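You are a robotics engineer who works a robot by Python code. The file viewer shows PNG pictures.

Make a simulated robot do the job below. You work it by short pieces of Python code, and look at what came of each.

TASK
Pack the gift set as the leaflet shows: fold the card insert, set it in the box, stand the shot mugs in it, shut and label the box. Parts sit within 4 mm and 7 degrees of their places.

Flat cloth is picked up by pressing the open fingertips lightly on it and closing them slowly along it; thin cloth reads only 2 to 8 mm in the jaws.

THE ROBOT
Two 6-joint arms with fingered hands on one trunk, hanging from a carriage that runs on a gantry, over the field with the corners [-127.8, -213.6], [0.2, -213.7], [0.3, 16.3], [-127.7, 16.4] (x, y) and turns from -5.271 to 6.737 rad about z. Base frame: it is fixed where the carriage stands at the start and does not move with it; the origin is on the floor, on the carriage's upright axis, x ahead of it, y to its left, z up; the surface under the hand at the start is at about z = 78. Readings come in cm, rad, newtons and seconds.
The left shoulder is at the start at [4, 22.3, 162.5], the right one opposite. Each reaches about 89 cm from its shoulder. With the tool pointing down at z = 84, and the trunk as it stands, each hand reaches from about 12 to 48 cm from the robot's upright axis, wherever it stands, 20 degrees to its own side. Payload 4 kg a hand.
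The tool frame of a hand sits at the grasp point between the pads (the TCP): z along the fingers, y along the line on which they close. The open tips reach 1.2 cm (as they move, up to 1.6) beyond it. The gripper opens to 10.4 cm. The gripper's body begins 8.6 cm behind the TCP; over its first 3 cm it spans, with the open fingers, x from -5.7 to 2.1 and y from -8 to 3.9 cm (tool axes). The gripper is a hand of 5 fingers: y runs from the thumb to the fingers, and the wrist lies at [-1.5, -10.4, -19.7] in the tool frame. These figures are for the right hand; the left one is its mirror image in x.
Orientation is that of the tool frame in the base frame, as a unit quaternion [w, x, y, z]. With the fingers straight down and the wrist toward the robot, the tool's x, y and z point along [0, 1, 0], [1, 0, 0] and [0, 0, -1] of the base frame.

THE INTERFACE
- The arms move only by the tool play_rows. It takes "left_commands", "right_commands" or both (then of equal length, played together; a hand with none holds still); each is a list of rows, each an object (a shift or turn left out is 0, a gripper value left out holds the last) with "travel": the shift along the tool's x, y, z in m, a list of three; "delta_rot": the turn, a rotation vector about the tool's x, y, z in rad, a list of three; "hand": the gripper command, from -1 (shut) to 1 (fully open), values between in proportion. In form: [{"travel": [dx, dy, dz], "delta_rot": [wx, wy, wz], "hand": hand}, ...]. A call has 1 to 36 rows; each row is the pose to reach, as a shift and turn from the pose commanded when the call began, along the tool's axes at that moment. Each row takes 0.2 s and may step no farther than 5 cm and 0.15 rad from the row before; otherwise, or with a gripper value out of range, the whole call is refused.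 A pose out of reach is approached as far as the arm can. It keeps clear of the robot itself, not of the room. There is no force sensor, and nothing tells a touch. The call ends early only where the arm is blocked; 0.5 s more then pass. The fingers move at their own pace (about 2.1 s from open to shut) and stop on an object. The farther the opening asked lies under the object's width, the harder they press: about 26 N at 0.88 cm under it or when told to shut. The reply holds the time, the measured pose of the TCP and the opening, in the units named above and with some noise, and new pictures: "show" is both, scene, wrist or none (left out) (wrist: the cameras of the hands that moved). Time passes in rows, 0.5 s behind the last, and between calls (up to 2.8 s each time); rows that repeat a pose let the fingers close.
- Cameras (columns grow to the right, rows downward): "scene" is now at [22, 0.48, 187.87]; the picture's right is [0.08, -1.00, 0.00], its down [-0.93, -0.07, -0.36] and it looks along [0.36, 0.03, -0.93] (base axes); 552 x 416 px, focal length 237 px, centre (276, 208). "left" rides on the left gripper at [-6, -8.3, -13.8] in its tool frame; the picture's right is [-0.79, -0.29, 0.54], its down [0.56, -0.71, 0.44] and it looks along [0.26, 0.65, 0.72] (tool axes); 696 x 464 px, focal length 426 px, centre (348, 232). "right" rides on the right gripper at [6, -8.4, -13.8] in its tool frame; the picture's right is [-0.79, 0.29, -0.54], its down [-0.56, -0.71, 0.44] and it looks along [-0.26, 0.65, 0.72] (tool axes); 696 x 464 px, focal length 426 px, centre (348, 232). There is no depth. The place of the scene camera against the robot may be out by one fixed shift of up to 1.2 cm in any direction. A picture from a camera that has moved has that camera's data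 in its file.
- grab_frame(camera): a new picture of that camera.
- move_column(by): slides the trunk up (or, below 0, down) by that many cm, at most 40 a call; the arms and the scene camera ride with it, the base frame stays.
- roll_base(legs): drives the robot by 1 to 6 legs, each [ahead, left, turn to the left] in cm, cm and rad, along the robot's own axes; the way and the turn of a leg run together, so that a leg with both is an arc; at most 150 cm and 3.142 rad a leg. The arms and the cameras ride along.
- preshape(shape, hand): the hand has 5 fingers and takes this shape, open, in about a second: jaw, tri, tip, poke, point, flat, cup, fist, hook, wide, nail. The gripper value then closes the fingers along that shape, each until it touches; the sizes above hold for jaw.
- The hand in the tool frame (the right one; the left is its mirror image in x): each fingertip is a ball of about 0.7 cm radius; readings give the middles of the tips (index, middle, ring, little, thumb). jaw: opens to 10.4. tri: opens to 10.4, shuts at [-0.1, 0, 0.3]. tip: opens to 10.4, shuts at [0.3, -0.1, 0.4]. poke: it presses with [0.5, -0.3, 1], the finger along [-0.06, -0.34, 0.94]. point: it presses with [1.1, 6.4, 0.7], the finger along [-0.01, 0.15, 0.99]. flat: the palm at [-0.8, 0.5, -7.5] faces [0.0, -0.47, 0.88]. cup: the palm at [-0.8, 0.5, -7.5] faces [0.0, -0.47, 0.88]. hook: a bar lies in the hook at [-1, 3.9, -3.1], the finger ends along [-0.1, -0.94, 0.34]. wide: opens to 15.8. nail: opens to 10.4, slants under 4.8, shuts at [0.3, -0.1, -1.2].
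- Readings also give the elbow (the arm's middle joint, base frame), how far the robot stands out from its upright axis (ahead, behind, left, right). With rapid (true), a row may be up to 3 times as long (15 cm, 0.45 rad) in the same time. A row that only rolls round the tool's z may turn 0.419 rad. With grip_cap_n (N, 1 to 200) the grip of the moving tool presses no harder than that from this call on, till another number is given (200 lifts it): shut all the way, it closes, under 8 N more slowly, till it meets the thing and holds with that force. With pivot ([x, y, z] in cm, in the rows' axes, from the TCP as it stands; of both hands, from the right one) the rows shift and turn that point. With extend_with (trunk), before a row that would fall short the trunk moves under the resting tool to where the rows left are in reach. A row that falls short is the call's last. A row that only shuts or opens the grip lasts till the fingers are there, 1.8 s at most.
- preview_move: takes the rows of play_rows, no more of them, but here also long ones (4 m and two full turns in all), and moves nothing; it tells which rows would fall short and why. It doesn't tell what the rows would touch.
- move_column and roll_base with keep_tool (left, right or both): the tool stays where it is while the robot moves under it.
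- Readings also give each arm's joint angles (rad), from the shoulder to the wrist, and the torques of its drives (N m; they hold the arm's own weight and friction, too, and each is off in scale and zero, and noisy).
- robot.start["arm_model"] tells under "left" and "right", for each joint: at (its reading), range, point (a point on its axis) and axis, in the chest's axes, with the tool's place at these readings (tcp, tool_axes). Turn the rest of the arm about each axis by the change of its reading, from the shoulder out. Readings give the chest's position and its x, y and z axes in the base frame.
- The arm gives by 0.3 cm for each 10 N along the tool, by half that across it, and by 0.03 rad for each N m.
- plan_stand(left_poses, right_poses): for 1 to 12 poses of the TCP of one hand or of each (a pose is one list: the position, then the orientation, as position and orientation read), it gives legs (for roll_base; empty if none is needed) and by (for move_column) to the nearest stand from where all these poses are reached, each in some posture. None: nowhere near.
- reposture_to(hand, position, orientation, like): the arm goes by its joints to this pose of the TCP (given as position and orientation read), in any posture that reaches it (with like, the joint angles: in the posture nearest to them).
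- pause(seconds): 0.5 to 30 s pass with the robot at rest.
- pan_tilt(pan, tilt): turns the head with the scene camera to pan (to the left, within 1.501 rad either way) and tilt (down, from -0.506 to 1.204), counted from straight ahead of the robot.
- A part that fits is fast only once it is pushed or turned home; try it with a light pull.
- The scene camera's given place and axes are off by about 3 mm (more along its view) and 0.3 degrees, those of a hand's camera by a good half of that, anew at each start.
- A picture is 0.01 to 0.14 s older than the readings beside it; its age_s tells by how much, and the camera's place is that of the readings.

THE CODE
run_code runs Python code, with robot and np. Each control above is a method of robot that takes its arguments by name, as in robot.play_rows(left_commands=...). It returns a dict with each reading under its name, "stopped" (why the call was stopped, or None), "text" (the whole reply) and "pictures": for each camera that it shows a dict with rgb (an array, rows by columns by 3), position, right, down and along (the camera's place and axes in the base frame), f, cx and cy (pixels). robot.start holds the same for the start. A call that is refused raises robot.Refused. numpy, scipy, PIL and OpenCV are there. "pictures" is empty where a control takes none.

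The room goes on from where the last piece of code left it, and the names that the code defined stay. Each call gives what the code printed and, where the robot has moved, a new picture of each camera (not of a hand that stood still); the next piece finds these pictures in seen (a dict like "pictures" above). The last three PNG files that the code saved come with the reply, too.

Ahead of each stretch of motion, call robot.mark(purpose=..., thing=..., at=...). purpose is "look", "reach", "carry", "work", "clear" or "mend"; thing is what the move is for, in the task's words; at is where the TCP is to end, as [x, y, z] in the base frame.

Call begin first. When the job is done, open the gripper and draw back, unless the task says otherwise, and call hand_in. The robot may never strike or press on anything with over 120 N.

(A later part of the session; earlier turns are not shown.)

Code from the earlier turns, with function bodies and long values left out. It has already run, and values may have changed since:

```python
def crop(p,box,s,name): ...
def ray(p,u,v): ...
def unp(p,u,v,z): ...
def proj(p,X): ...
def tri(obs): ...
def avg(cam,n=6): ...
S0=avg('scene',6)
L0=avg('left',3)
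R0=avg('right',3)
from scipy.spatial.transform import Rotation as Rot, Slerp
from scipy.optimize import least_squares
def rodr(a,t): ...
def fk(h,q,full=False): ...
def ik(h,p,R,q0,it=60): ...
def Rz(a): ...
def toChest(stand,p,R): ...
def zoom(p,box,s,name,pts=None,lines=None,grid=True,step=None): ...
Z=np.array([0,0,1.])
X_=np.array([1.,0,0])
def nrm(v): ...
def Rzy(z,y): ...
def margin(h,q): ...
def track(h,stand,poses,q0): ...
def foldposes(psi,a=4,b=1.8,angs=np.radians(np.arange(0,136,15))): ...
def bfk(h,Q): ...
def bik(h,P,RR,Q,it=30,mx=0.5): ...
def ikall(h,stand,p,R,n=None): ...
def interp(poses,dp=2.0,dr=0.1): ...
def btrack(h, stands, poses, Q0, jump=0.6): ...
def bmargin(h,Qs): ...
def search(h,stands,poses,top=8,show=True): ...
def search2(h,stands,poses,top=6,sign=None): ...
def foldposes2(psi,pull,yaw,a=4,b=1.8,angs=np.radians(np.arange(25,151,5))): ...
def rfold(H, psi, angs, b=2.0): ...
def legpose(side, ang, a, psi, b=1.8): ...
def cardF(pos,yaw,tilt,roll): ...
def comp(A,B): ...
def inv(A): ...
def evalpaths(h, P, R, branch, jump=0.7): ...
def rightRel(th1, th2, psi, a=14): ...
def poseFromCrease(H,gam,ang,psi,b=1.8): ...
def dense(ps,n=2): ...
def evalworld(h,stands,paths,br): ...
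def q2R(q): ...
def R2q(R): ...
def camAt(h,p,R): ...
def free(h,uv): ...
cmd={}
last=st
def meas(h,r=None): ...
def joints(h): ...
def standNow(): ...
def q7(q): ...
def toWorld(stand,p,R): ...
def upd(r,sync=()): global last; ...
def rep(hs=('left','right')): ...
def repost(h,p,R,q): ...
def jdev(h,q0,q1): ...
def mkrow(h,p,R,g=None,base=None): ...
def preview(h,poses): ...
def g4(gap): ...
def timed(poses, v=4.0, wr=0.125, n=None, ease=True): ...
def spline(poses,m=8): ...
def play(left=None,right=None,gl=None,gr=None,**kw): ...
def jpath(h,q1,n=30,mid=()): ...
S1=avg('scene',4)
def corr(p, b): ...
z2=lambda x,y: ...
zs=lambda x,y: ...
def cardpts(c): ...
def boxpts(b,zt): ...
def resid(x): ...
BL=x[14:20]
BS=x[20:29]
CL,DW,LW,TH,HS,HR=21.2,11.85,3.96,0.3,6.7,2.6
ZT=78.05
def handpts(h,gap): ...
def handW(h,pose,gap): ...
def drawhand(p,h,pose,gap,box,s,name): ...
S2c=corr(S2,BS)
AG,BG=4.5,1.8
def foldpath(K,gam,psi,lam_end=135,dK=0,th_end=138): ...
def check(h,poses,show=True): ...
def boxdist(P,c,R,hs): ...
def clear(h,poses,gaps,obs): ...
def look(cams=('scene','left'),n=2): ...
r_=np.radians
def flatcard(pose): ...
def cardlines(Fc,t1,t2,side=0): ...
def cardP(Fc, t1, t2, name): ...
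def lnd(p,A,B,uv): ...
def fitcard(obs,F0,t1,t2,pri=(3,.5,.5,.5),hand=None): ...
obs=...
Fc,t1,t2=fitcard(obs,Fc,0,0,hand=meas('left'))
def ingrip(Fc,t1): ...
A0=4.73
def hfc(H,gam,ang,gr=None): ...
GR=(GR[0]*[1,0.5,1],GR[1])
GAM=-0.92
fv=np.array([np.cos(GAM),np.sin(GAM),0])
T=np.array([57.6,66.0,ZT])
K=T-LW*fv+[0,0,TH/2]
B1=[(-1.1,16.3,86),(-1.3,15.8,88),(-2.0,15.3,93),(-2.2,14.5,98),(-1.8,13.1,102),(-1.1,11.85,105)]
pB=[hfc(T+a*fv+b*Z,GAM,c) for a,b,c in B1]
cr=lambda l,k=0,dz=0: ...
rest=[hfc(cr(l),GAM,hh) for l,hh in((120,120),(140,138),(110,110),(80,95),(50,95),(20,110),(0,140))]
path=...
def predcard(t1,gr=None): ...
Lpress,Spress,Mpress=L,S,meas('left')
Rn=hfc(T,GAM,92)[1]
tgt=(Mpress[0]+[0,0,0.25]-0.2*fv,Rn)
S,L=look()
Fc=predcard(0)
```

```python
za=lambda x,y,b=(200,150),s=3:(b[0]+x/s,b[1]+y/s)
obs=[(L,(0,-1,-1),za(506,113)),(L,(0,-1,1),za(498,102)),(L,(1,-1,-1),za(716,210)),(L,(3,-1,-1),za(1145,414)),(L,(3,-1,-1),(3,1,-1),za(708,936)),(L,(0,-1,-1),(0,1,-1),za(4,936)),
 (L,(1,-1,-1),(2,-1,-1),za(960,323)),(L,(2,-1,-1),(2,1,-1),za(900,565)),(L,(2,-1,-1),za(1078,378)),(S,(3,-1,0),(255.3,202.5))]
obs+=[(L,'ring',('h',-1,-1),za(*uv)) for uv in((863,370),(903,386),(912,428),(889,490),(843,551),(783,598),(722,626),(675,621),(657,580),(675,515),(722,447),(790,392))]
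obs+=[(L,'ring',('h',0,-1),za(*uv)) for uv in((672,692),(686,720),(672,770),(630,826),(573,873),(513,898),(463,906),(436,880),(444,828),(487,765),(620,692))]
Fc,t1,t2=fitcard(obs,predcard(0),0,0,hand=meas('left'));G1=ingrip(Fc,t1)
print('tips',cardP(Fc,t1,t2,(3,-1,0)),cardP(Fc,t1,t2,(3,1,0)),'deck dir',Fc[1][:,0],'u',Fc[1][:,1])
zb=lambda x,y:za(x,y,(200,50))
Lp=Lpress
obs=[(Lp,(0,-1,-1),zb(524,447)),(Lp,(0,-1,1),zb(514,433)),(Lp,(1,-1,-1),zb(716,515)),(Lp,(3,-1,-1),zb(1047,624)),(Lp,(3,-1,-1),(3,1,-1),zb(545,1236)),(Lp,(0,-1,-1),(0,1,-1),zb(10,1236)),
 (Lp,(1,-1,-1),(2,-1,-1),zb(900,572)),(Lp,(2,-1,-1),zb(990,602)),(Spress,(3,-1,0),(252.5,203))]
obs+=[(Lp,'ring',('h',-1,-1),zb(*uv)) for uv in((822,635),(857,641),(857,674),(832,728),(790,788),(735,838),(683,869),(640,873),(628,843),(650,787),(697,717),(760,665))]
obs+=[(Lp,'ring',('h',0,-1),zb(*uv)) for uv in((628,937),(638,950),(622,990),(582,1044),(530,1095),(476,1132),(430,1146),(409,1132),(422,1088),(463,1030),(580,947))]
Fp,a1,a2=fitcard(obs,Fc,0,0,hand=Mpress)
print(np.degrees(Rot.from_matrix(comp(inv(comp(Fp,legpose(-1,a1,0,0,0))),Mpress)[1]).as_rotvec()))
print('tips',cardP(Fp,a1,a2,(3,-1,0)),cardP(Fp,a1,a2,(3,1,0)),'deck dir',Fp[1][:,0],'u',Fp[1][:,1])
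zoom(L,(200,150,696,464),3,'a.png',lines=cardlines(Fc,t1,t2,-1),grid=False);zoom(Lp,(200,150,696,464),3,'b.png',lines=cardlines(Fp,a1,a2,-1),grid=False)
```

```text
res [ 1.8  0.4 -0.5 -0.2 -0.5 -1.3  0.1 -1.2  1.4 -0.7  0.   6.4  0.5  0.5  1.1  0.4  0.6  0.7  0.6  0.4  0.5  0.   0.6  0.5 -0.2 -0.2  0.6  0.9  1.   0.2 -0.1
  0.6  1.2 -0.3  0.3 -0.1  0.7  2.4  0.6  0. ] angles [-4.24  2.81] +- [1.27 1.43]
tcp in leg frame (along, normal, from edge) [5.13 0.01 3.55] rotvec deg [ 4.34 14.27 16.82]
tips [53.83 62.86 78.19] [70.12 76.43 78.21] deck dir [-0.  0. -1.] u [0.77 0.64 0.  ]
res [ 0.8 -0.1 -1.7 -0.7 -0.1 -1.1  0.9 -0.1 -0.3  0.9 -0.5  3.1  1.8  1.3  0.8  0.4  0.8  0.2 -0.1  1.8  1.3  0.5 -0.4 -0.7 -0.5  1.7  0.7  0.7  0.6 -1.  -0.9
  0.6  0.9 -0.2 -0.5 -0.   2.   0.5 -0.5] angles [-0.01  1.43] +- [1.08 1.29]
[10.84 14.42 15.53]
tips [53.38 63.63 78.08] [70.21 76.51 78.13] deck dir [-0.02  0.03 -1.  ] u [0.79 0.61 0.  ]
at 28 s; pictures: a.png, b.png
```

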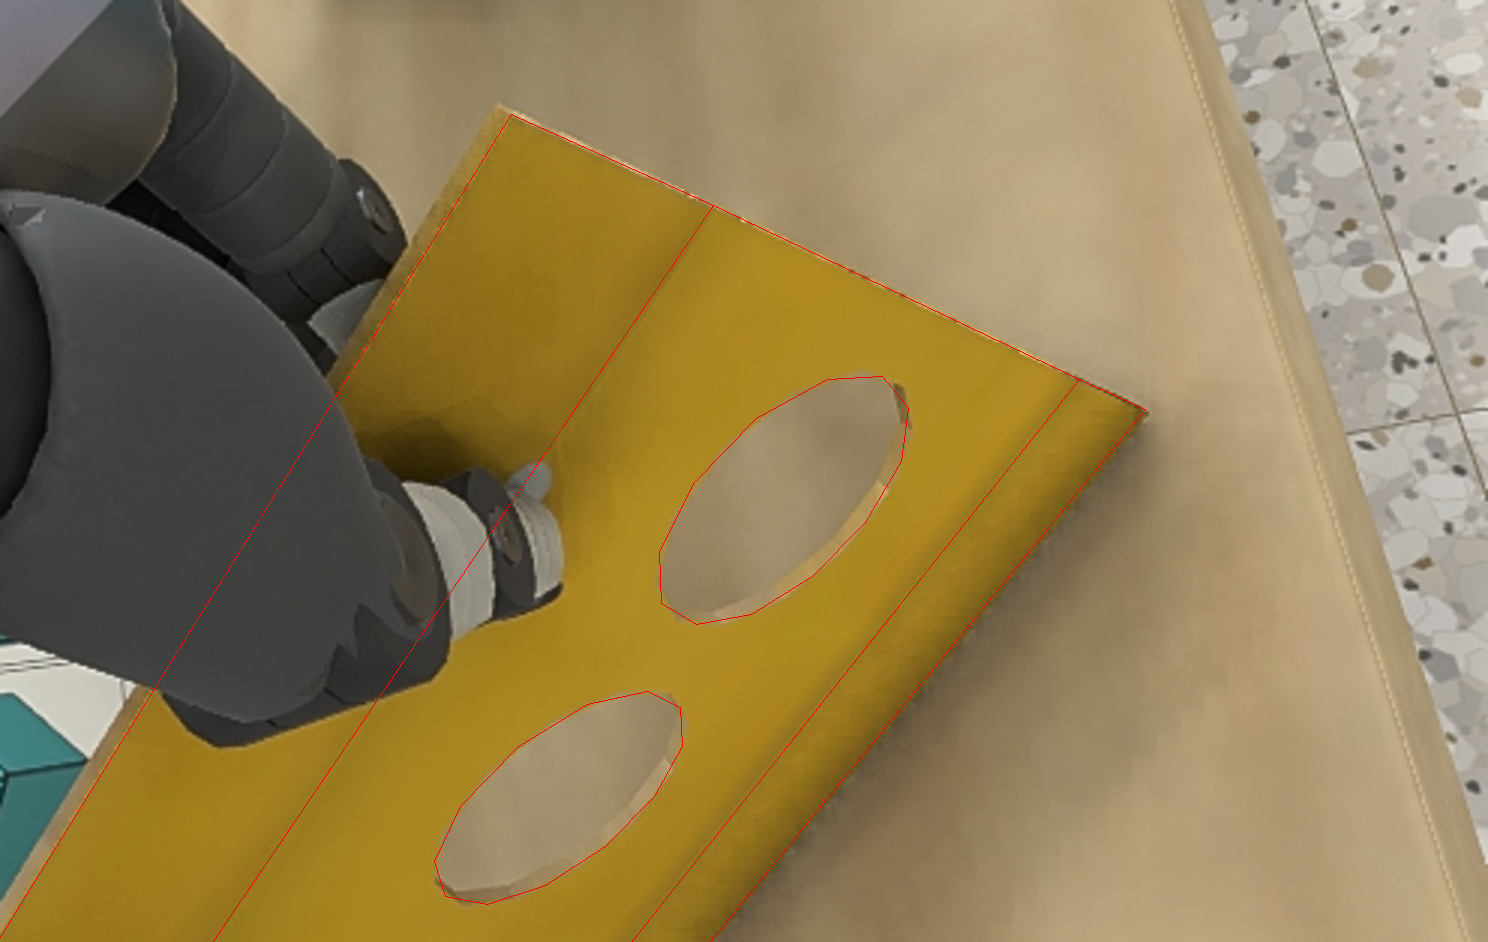

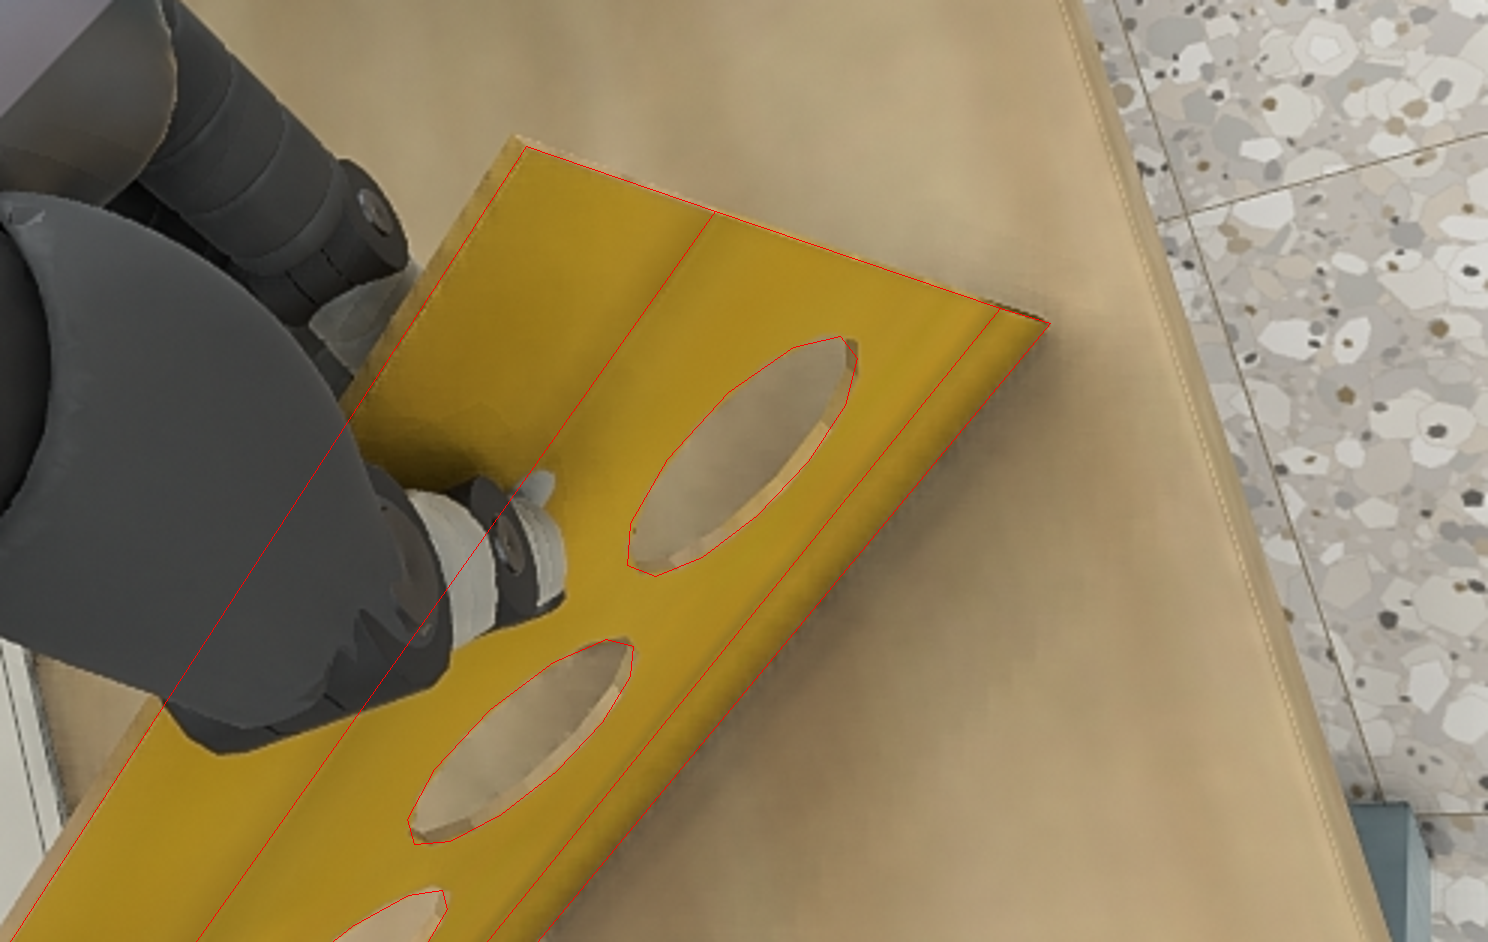

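```python
Tn=cardP(Fc,t1,t2,(3,-1,0));uu=nrm(Fc[1][:,1]*[1,1,0]);fv=np.cross(uu,Z);T=Tn+5.13*uu;T[2]=ZT+0.1
P0,R0_=cmd['left'];rad=(P0-T)@Z;print(T,rad,fv)
def leanpose(lean,short,hang):
    Q=rodr(uu,r_(lean-90));return T+Q@(P0-T-short*Z),rodr(uu,r_(hang-92))@R0_
wp=[cmd['left'],leanpose(94,0.6,99),leanpose(104,1.1,116),leanpose(105,2.0,122)]
check('left',timed(wp,v=1,wr=0.05))
for hd in(0.26,0.15,0.05):
  for zc in(117,112):
    s=(0,16.2,hd,zc);ps=timed(wp+[leanpose(95,4.5,112),leanpose(115,6,135)],v=1,wr=0.05)
    Qs,fail=btrack('left',[s],ps,[joints('left')],jump=0.9);print(hd,zc,fail,len(ps),np.round(bmargin('left',Qs)[::3,0],2),Qs[-1,0])
```

```text
[57.77 66.15 78.15] 16.260000000000005 [ 0.64 -0.77  0.  ]
left rows 13 fail 11 margin 0.00 maxstep 0.21 qend [ 1.5   0.01  0.08  0.1  -1.5  -1.53]
0.26 117 [10] 24 [0.2  0.2  0.24 0.33 0.   0.   0.16 0.07] [ 1.39 -0.06  0.11 -0.11 -1.51 -1.45]
0.26 112 [10] 24 [0.13 0.13 0.17 0.3  0.25 0.21 0.07 0.2 ] [ 1.24 -0.07  0.59 -0.13 -1.81 -1.49]
0.15 117 [22] 24 [0.16 0.12 0.11 0.15 0.16 0.16 0.23 0.3 ] [ 1.37  0.05  0.15 -0.09 -1.54 -1.46]
0.15 112 [23] 24 [0.08 0.04 0.04 0.07 0.07 0.07 0.13 0.25] [ 1.42  0.05  0.2  -0.1  -1.64 -1.47]
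0.05 117 [-1] 24 [0.19 0.1  0.05 0.05 0.06 0.09 0.11 0.18] [ 1.14  0.17  0.62 -0.03 -1.78 -1.47]
0.05 112 [4] 24 [0.1  0.02 0.   0.   0.   0.   0.02 0.08] [ 1.19  0.17  0.67 -0.04 -1.89 -1.48]
at 28 s; pictures: none, as the robot has not moved
```

```python
S1c=corr(S1,BS)
zoom(S1c,(230,155,350,245),11,'a.png');zoom(S2c,(360,190,552,400),6,'b.png');zoom(R0,(130,240,400,464),5,'c.png')
```

```text
at 28 s; pictures: a.png, b.png, c.png
```

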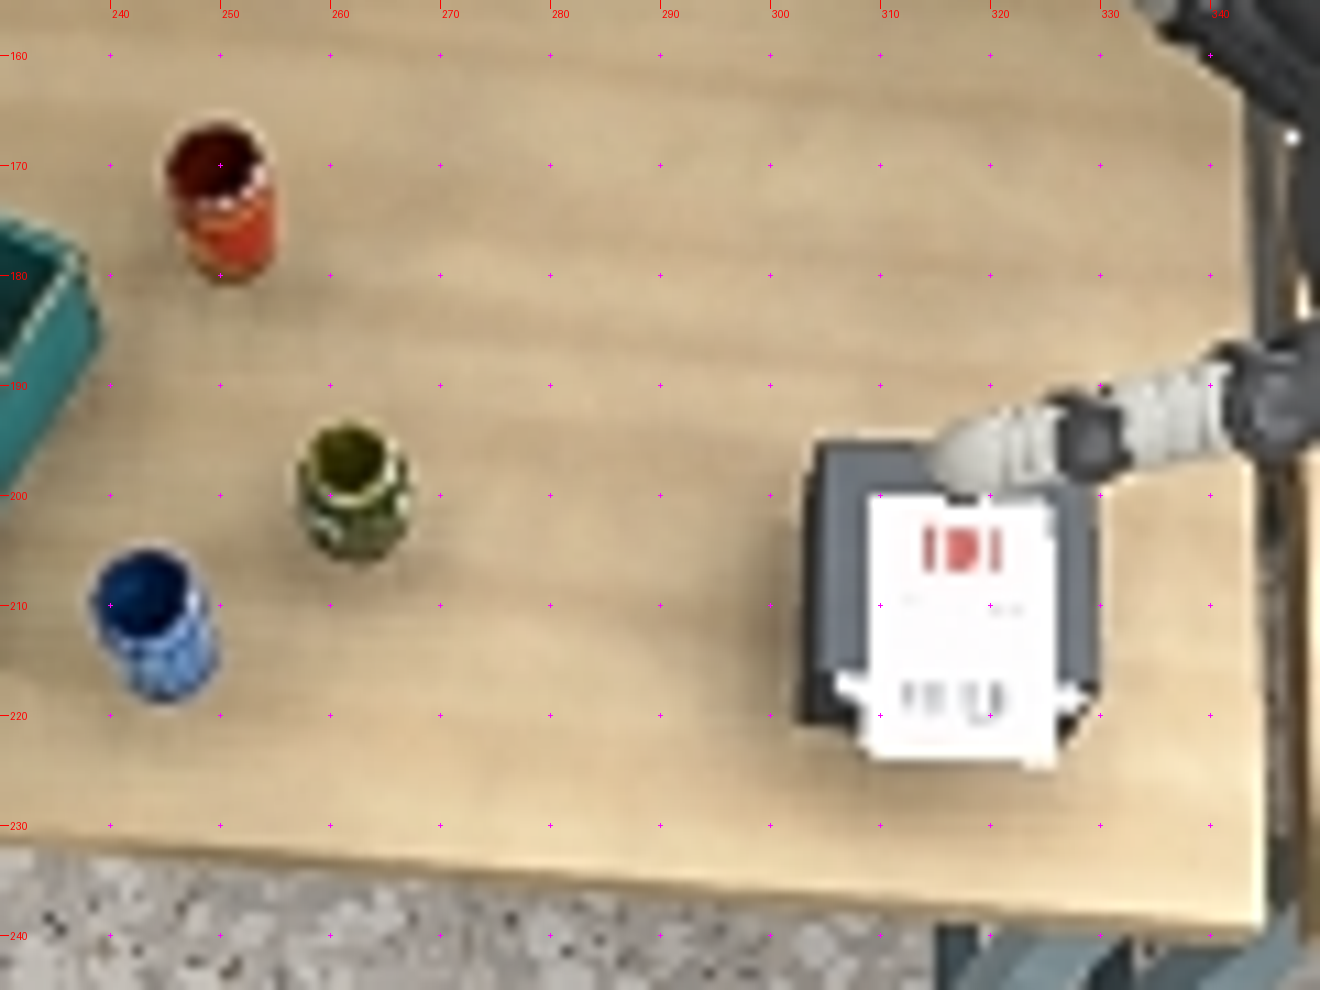

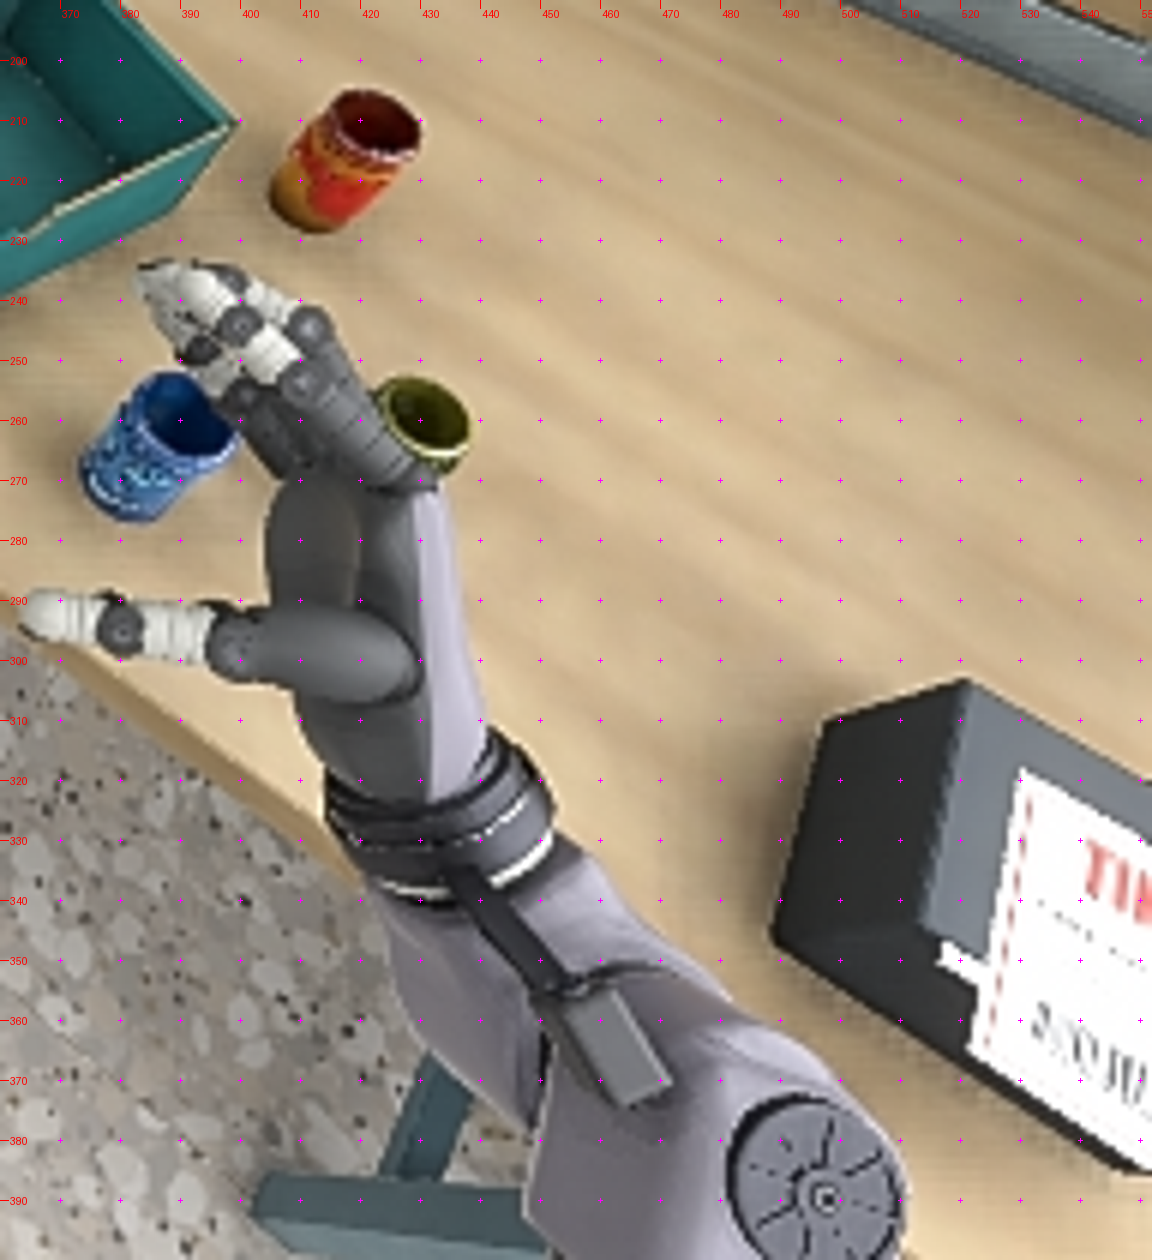

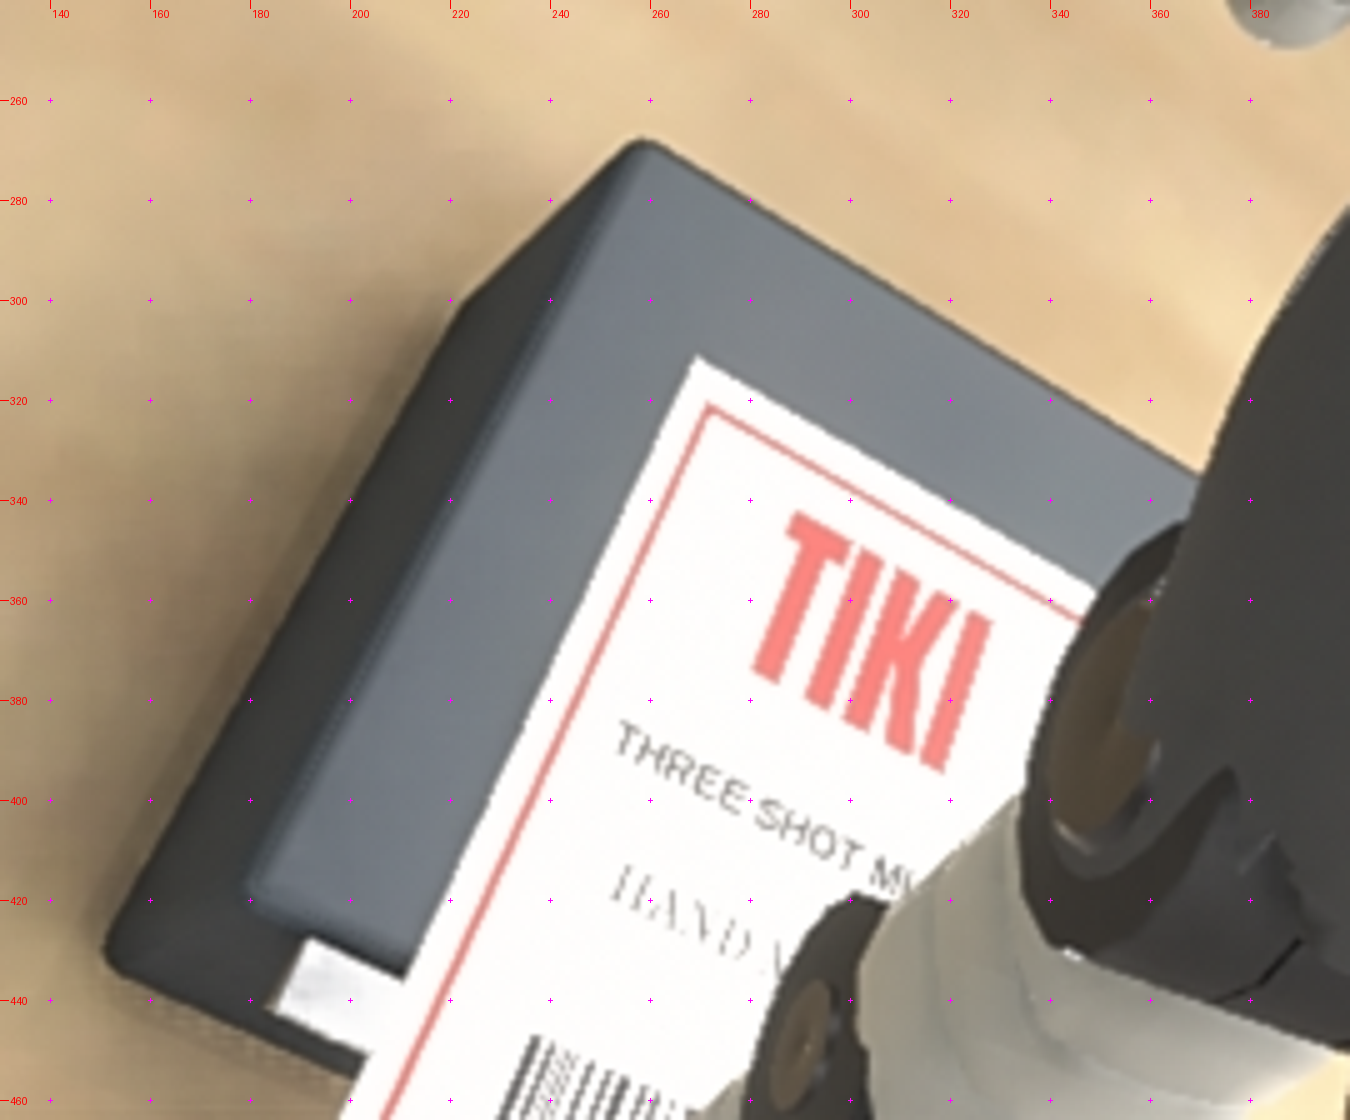

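```python
L0c=corr(L0,BL);S0c=corr(S0,BS)
for k,o in dict(red=[(S1c,249.7,169.8),(S2c,422.6,211),(L0c,467.5,52.5)],green=[(S1c,261.8,196.8),(S2c,430.6,259.5),(L0c,611.5,63.5)],blue=[(S1c,243.2,209),(S2c,391,259),(L0c,579.5,161)],
  dFLt=[(S1c,304.2,195),(S2c,521,303),(R0,258,267)],dNLb=[(S1c,302.5,221),(S2c,488.5,347),(R0,149,432)],dNLt=[(S2c,513,345),(R0,178,420)],labFL=[(S1c,309,199.8),(S2c,529.7,318),(R0,269,311)],labNL=[(S1c,308.6,224),(S2c,521,365)]).items():print(k,*tri(o))
print(unp(S1c,330,195.5,86),unp(S1c,330,218,86),unp(S1c,325.8,200.3,86),unp(S1c,326,224.6,86),unp(S1c,345,239,78))
```

```text
red [80.63 18.63 85.15] [array([0.1, 0. ]), array([-0.3,  0. ]), array([-0.1, -0.5])]
green [66.47 11.18 85.36] [array([0., 0.]), array([-0. , -0.1]), array([0.2, 0.1])]
blue [59.53 19.1  85.69] [array([-0.,  0.]), array([0.1, 0.4]), array([-1.1, -0.3])]
dFLt [68.87 -8.84 85.66] [array([0.3, 0.1]), array([0.1, 0.7]), array([-1.6, -3.8])]
dNLb [58.17 -9.07 78.75] [array([0.1, 0.2]), array([0.5, 0.6]), array([-0.9, -3.5])]
dNLt [58.14 -9.31 85.47] [array([0.3, 0.5]), array([-0.4, -1.6])]
labFL [ 66.59 -11.09  85.47] [array([0.1, 0.2]), array([0.2, 0.7]), array([-0.1, -3.7])]
labNL [ 54.87 -11.11  85.75] [array([-0.1, -0.3]), array([0.1, 0.9])]
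[ 69.46 -20.74  86.  ] [ 58.26 -20.71  86.  ] [ 66.84 -18.78  86.  ] [ 54.98 -18.92  86.  ] [ 51.2  -29.46  78.  ]
at 28 s; pictures: none, as the robot has not moved
```

```python
def leanpose2(T2,lean,short,hang):
    Q=rodr(uu,r_(lean-90));return T2+Q@(P0-T-short*Z),rodr(uu,r_(hang-92))@R0_
for dT in([-2.5,3,0],[-2,1,0],[-1.5,4,0],[-2.5,0,0]):
    T2=T+dT
    wp=[cmd['left'],leanpose2(T2,104,-0.2,105),leanpose2(T2,104,0.5,108),leanpose2(T2,104,1.1,120),leanpose2(T2,104,2.0,126)]
    print(dT,T2-5.13*uu);check('left',timed(wp,v=1,wr=0.05));check('left',timed(wp+[leanpose2(T2,95,4.5,116),leanpose2(T2,115,6,135)],v=1,wr=0.05))
```

```text
[-2.5, 3, 0] [51.33 65.86 78.15]
left rows 14 fail -1 margin 0.17 maxstep 0.07 qend [ 1.35  0.05  0.39  0.05 -1.69 -1.56]
left rows 24 fail 20 margin 0.14 maxstep 0.34 qend [ 1.2  -0.01  0.51 -0.11 -1.71 -1.52]
[-2, 1, 0] [51.83 63.86 78.15]
left rows 14 fail -1 margin 0.16 maxstep 0.07 qend [ 1.31  0.02  0.47  0.04 -1.73 -1.52]
left rows 24 fail 21 margin 0.09 maxstep 0.27 qend [ 1.38 -0.04  0.13 -0.11 -1.52 -1.47]
[-1.5, 4, 0] [52.33 66.86 78.15]
left rows 14 fail 10 margin 0.00 maxstep 0.47 qend [ 1.29  0.06  0.51  0.06 -1.73 -1.57]
left rows 24 fail 9 margin 0.00 maxstep 0.27 qend [ 1.16 -0.    0.61 -0.11 -1.72 -1.54]
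[-2.5, 0, 0] [51.33 62.86 78.15]
left rows 14 fail -1 margin 0.12 maxstep 0.07 qend [ 1.24  0.    0.61  0.04 -1.8  -1.51]
left rows 24 fail 22 margin 0.00 maxstep 0.28 qend [ 1.35 -0.06  0.2  -0.11 -1.56 -1.46]
at 28 s; pictures: none, as the robot has not moved
```

```python
T2=T+[-2,1,0]
path=timed([cmd['left'],leanpose2(T*.5+T2*.5,97,-0.45,98.5),leanpose2(T2,104,-0.3,105)],v=1,wr=0.06,ease=False)+[leanpose2(T2,104,s,a) for s,a in((0.1,106),(0.45,108),(0.7,111.5),(0.9,115),(1.1,118.5),(1.35,122),(1.6,124),(1.8,125))]
if check('left',path):
    robot.mark(purpose='work',thing='card insert',at=path[-1][0].tolist())
    ok=play(left=path);cmd['left']=path[-1];rep(['left']);print(last['left_fingertips'],last['left_joint torques'])
S,L=look()
zoom(L,(200,100,696,464),3,'a.png');zoom(S,(190,100,320,230),8,'b.png')
```

```text
left rows 12 fail -1 margin 0.15 maxstep 0.08 qend [ 1.3   0.02  0.5   0.06 -1.74 -1.52]
OFF left [ 0.56 -0.71  1.32]
time: 30.9
left_position: [58.33, 64.02, 93.59]
left_orientation: [-0.29, 0.944, 0.157, -0.013]
left_finger_gap: 0.0
left_shape: jaw
left_fingertips: [[-0.6, 0.32, 0.21], [0.94, -0.11, -0.06], [2.6, -0.27, -0.16], [4.36, 0.15, -1.15], [-0.32, -0.86, 0.3]]
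left_joint angles: [1.309, 0.012, 0.0, 0.527, 0.063, -1.768, -1.518]
left_joint torques: [6.63, 5.24, 0.35, -0.4, -0.72, 0.71, -0.33]
left_elbow: [31.0, 47.84, 110.93]
right_position: [48.46, 21.58, 98.93]
right_orientation: [-0.482, 0.247, 0.598, 0.591]
right_finger_gap: 10.36
right_shape: jaw
right_fingertips: [[1.07, 5.8, 0.25], [-0.95, 6.03, 0.47], [-3.17, 5.93, -0.05], [-5.53, 5.45, -1.77], [0.0, -5.85, 0.19]]
right_joint angles: [0.04
t 30.9 stand [  0.03  16.2    0.26 117.12]
left [58.33 64.02 93.59] z [-0.12  0.54 -0.83] y [ 0.29 -0.78 -0.55] gap 0.0 q [ 1.31  0.01  0.53  0.06 -1.77 -1.52] err [ 0.56 -0.71  1.32] [0.001, -0.01, -0.005]
[[-0.6, 0.32, 0.21], [0.94, -0.11, -0.06], [2.6, -0.27, -0.16], [4.36, 0.15, -1.15], [-0.32, -0.86, 0.3]] [6.63, 5.24, 0.35, -0.4, -0.72, 0.71, -0.33]
at 31 s; pictures: scene, left, a.png, b.png
```

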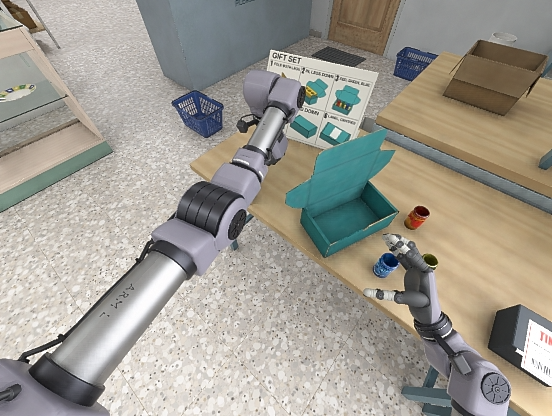

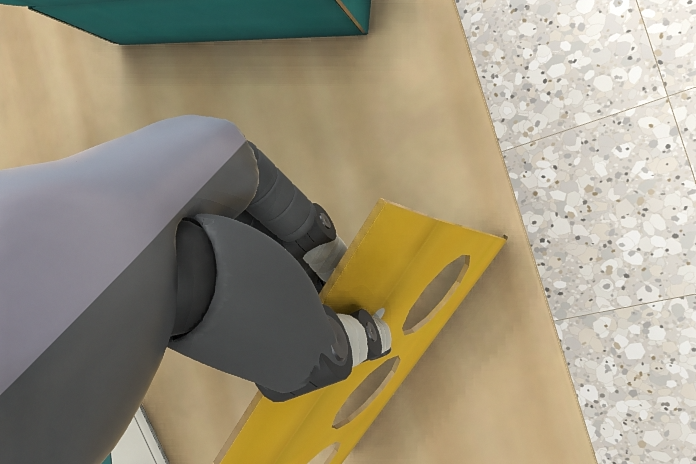

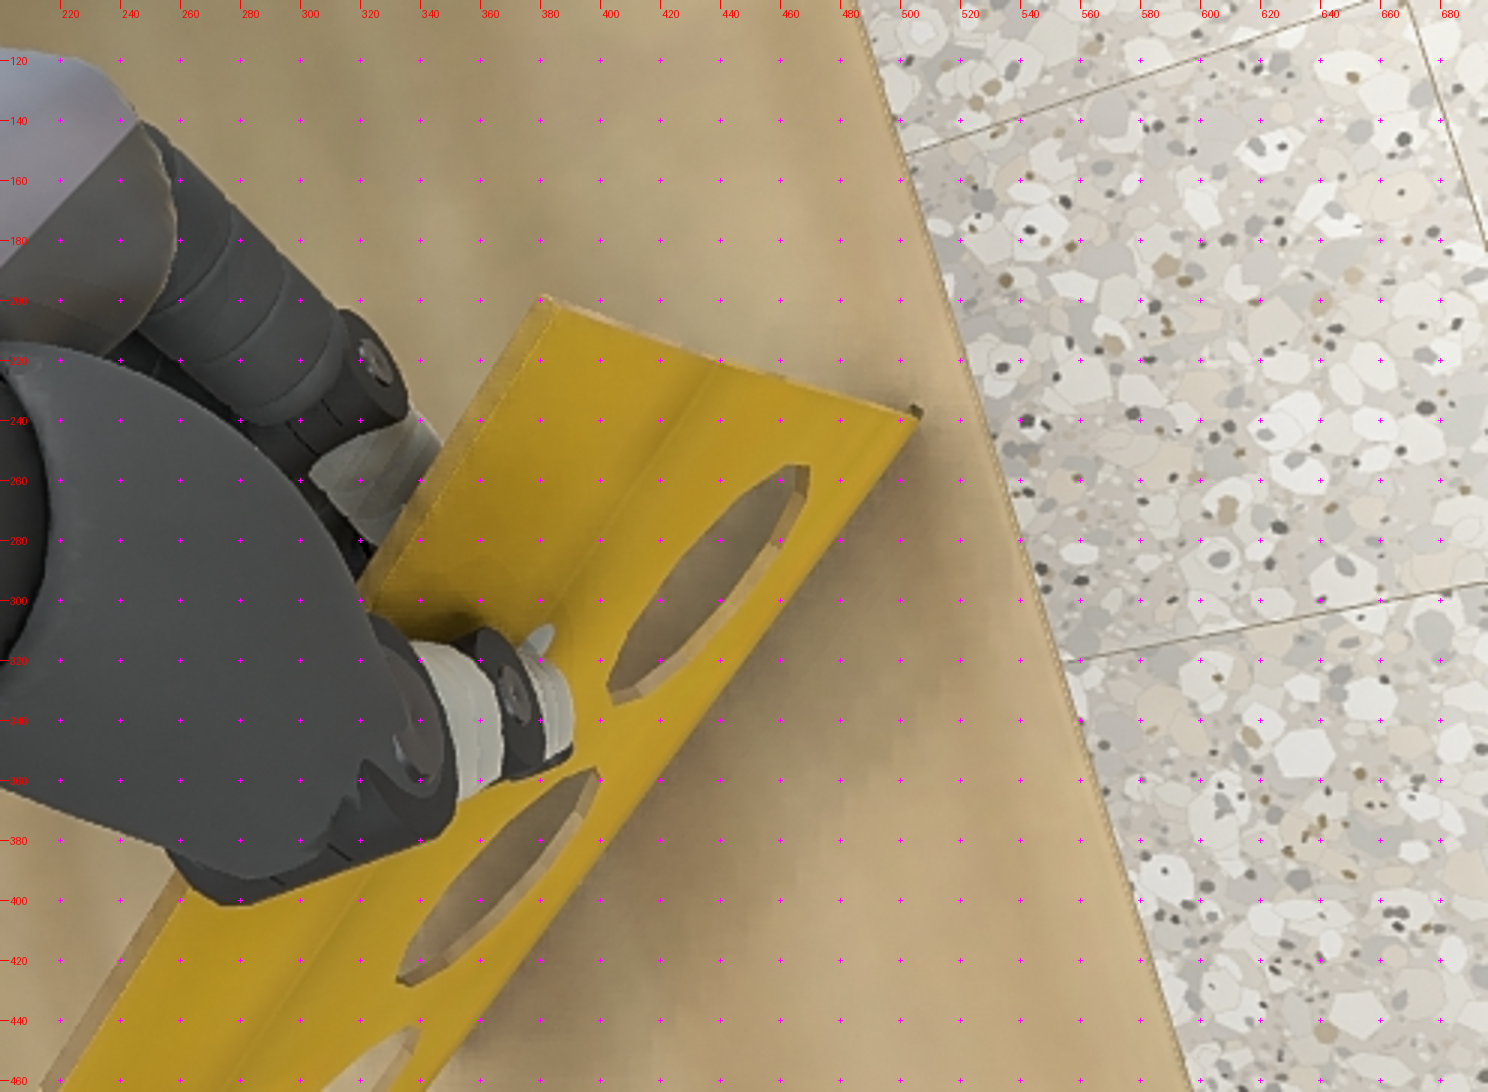

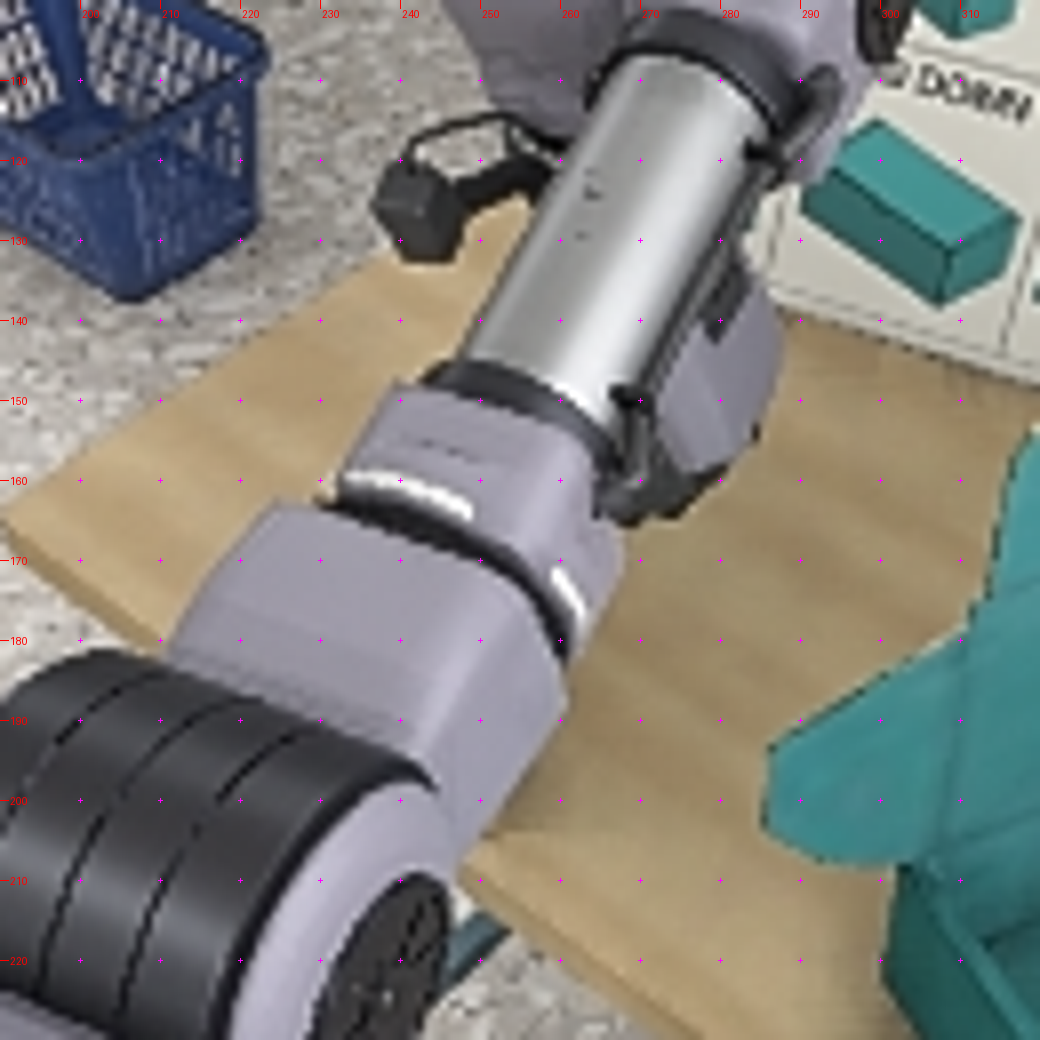

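```python
zc_=lambda x,y:za(x,y,(200,100))
obs=[(L,(0,-1,-1),zc_(556,306)),(L,(0,-1,1),zc_(541,292)),(L,(1,-1,-1),zc_(716,366)),(L,(3,-1,-1),zc_(923,411)),(L,(2,-1,-1),(2,1,-1),zc_(428,1088)),(L,(0,-1,-1),(0,1,-1),zc_(62,1088)),
 (L,(1,-1,-1),(2,-1,-1),zc_(830,396)),(L,(2,-1,-1),zc_(919,420))]
obs+=[(L,'ring',('h',-1,-1),zc_(*uv)) for uv in((790,464),(810,467),(807,497),(781,548),(738,607),(690,662),(643,698),(613,705),(607,683),(634,632),(678,568),(740,503))]
obs+=[(L,'ring',('h',0,-1),zc_(*uv)) for uv in((597,767),(600,780),(586,820),(547,875),(495,931),(447,972),(410,988),(396,977),(412,938),(452,880),(560,785))]
F0=comp(comp(meas('left'),inv((G1[0],rodr(X_,r_(18))@G1[1]))),inv(legpose(-1,0,0,0,0)))
Fc,t1,t2=fitcard(obs,F0,0,0.2,hand=meas('left'));G2=ingrip(Fc,t1)
print('tips',cardP(Fc,t1,t2,(3,-1,0)),cardP(Fc,t1,t2,(3,1,0)),'deck dir',Fc[1][:,0],'u',Fc[1][:,1],'lean',np.degrees(np.arctan2(-Fc[1][2,0],Fc[1][:,0]@fv)))
zoom(L,(200,150,696,464),3,'a.png',lines=cardlines(Fc,t1,t2,-1),grid=False)
```

```text
res [ 0.5  0.2 -1.1 -0.2  1.3 -0.3 -0.   0.   1.1  0.2 -0.2  0.5  0.8  0.7  0.8  0.4 -0.5 -1.5 -0.1 -0.6 -0.4  0.1 -1.8 -1.7 -1.7  0.5 -0.5  0.3  0.7  0.5  0.6
 -0.4  0.5  1.1  2.4 -0.8  1.4] angles [ 4.75 12.88] +- [0.99 1.36]
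tcp in leg frame (along, normal, from edge) [4.98 0.2  3.67] rotvec deg [13.65 12.97 18.16]
tips [52.44 63.39 77.92] [68.74 76.94 77.98] deck dir [-0.15  0.19 -0.97] u [0.77 0.64 0.  ] lean 104.21077381442949
at 31 s; pictures: a.png
```

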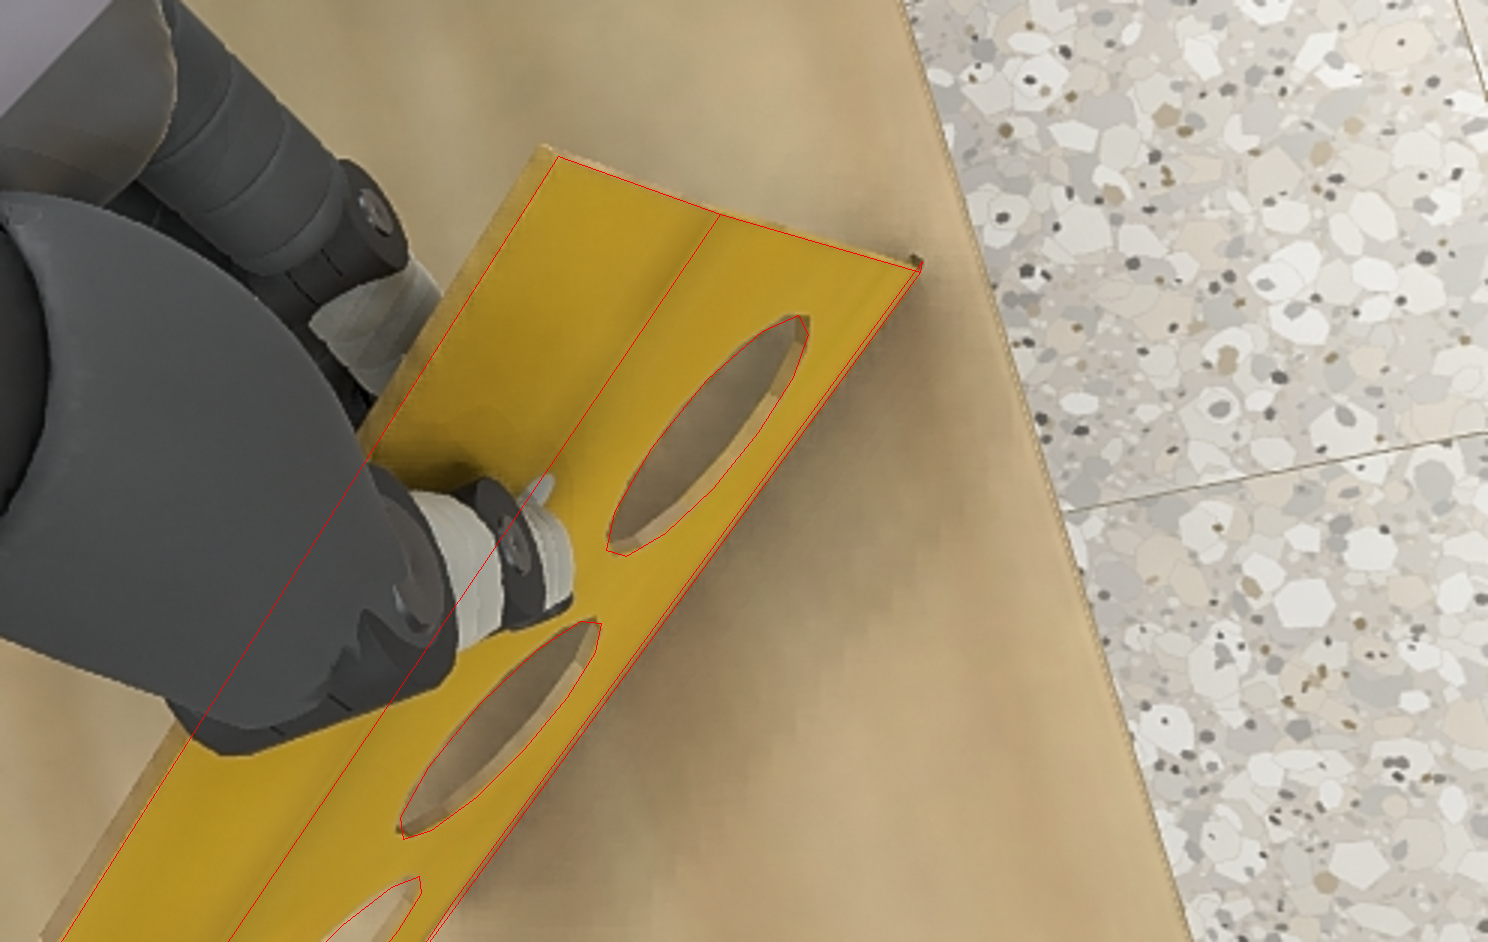

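```python
Tt=cardP(Fc,t1,t2,(3,-1,0))+4.98*uu;Tt[2]=ZT
def tp(x,z,hang): return Tt+x*fv+z*Z,rodr(uu,r_(hang-92))@R0_
print((cmd['left'][0]-Tt)@fv,(cmd['left'][0]-Tt)@Z)
path=[tp(*a) for a in((2.9,13.9,124),(3.3,13.5,123),(3.4,13.05,123),(3.1,12.6,123),(2.5,12.1,123),(1.8,11.7,123),(1.4,11.35,123))]
for hang in(120,125,130):
    check('left',path+timed([path[-1],tp(3.9,9.55,hang),tp(5.4,8.05,hang)],v=1))
if check('left',path):
    robot.mark(purpose='work',thing='card insert',at=path[-1][0].tolist())
    ok=play(left=path);cmd['left']=path[-1];rep(['left']);print(last['left_fingertips'],last['left_joint torques'])
S,L=look()
zoom(L,(200,100,696,464),3,'a.png')
```

```text
2.385527026640066 14.22048269139249
left rows 14 fail -1 margin 0.24 maxstep 0.09 qend [ 1.32  0.01  0.28  0.14 -1.5  -1.53]
left rows 14 fail 11 margin 0.08 maxstep 0.22 qend [ 1.39 -0.02  0.12  0.05 -1.44 -1.5 ]
left rows 14 fail 10 margin 0.00 maxstep 0.46 qend [ 1.33 -0.04  0.21 -0.03 -1.52 -1.47]
left rows 7 fail -1 margin 0.27 maxstep 0.03 qend [ 1.21  0.05  0.6   0.11 -1.74 -1.54]
t 32.7 stand [ -0.14  16.21   0.26 117.  ]
left [57.22 65.39 89.67] z [-0.1   0.52 -0.85] y [ 0.29 -0.8  -0.53] gap 0.0 q [ 1.22  0.04  0.59  0.1  -1.74 -1.54] err [ 0.06 -0.11  0.27] [0.005, -0.001, -0.007]
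[[-0.58, 0.25, 0.27], [0.94, -0.11, -0.06], [2.6, -0.27, -0.16], [4.36, 0.15, -1.15], [-0.35, -0.8, 0.3]] [18.65, 0.46, 0.3, 5.74, -0.35, -0.44, 0.13]
at 33 s; pictures: scene, left, a.png
```

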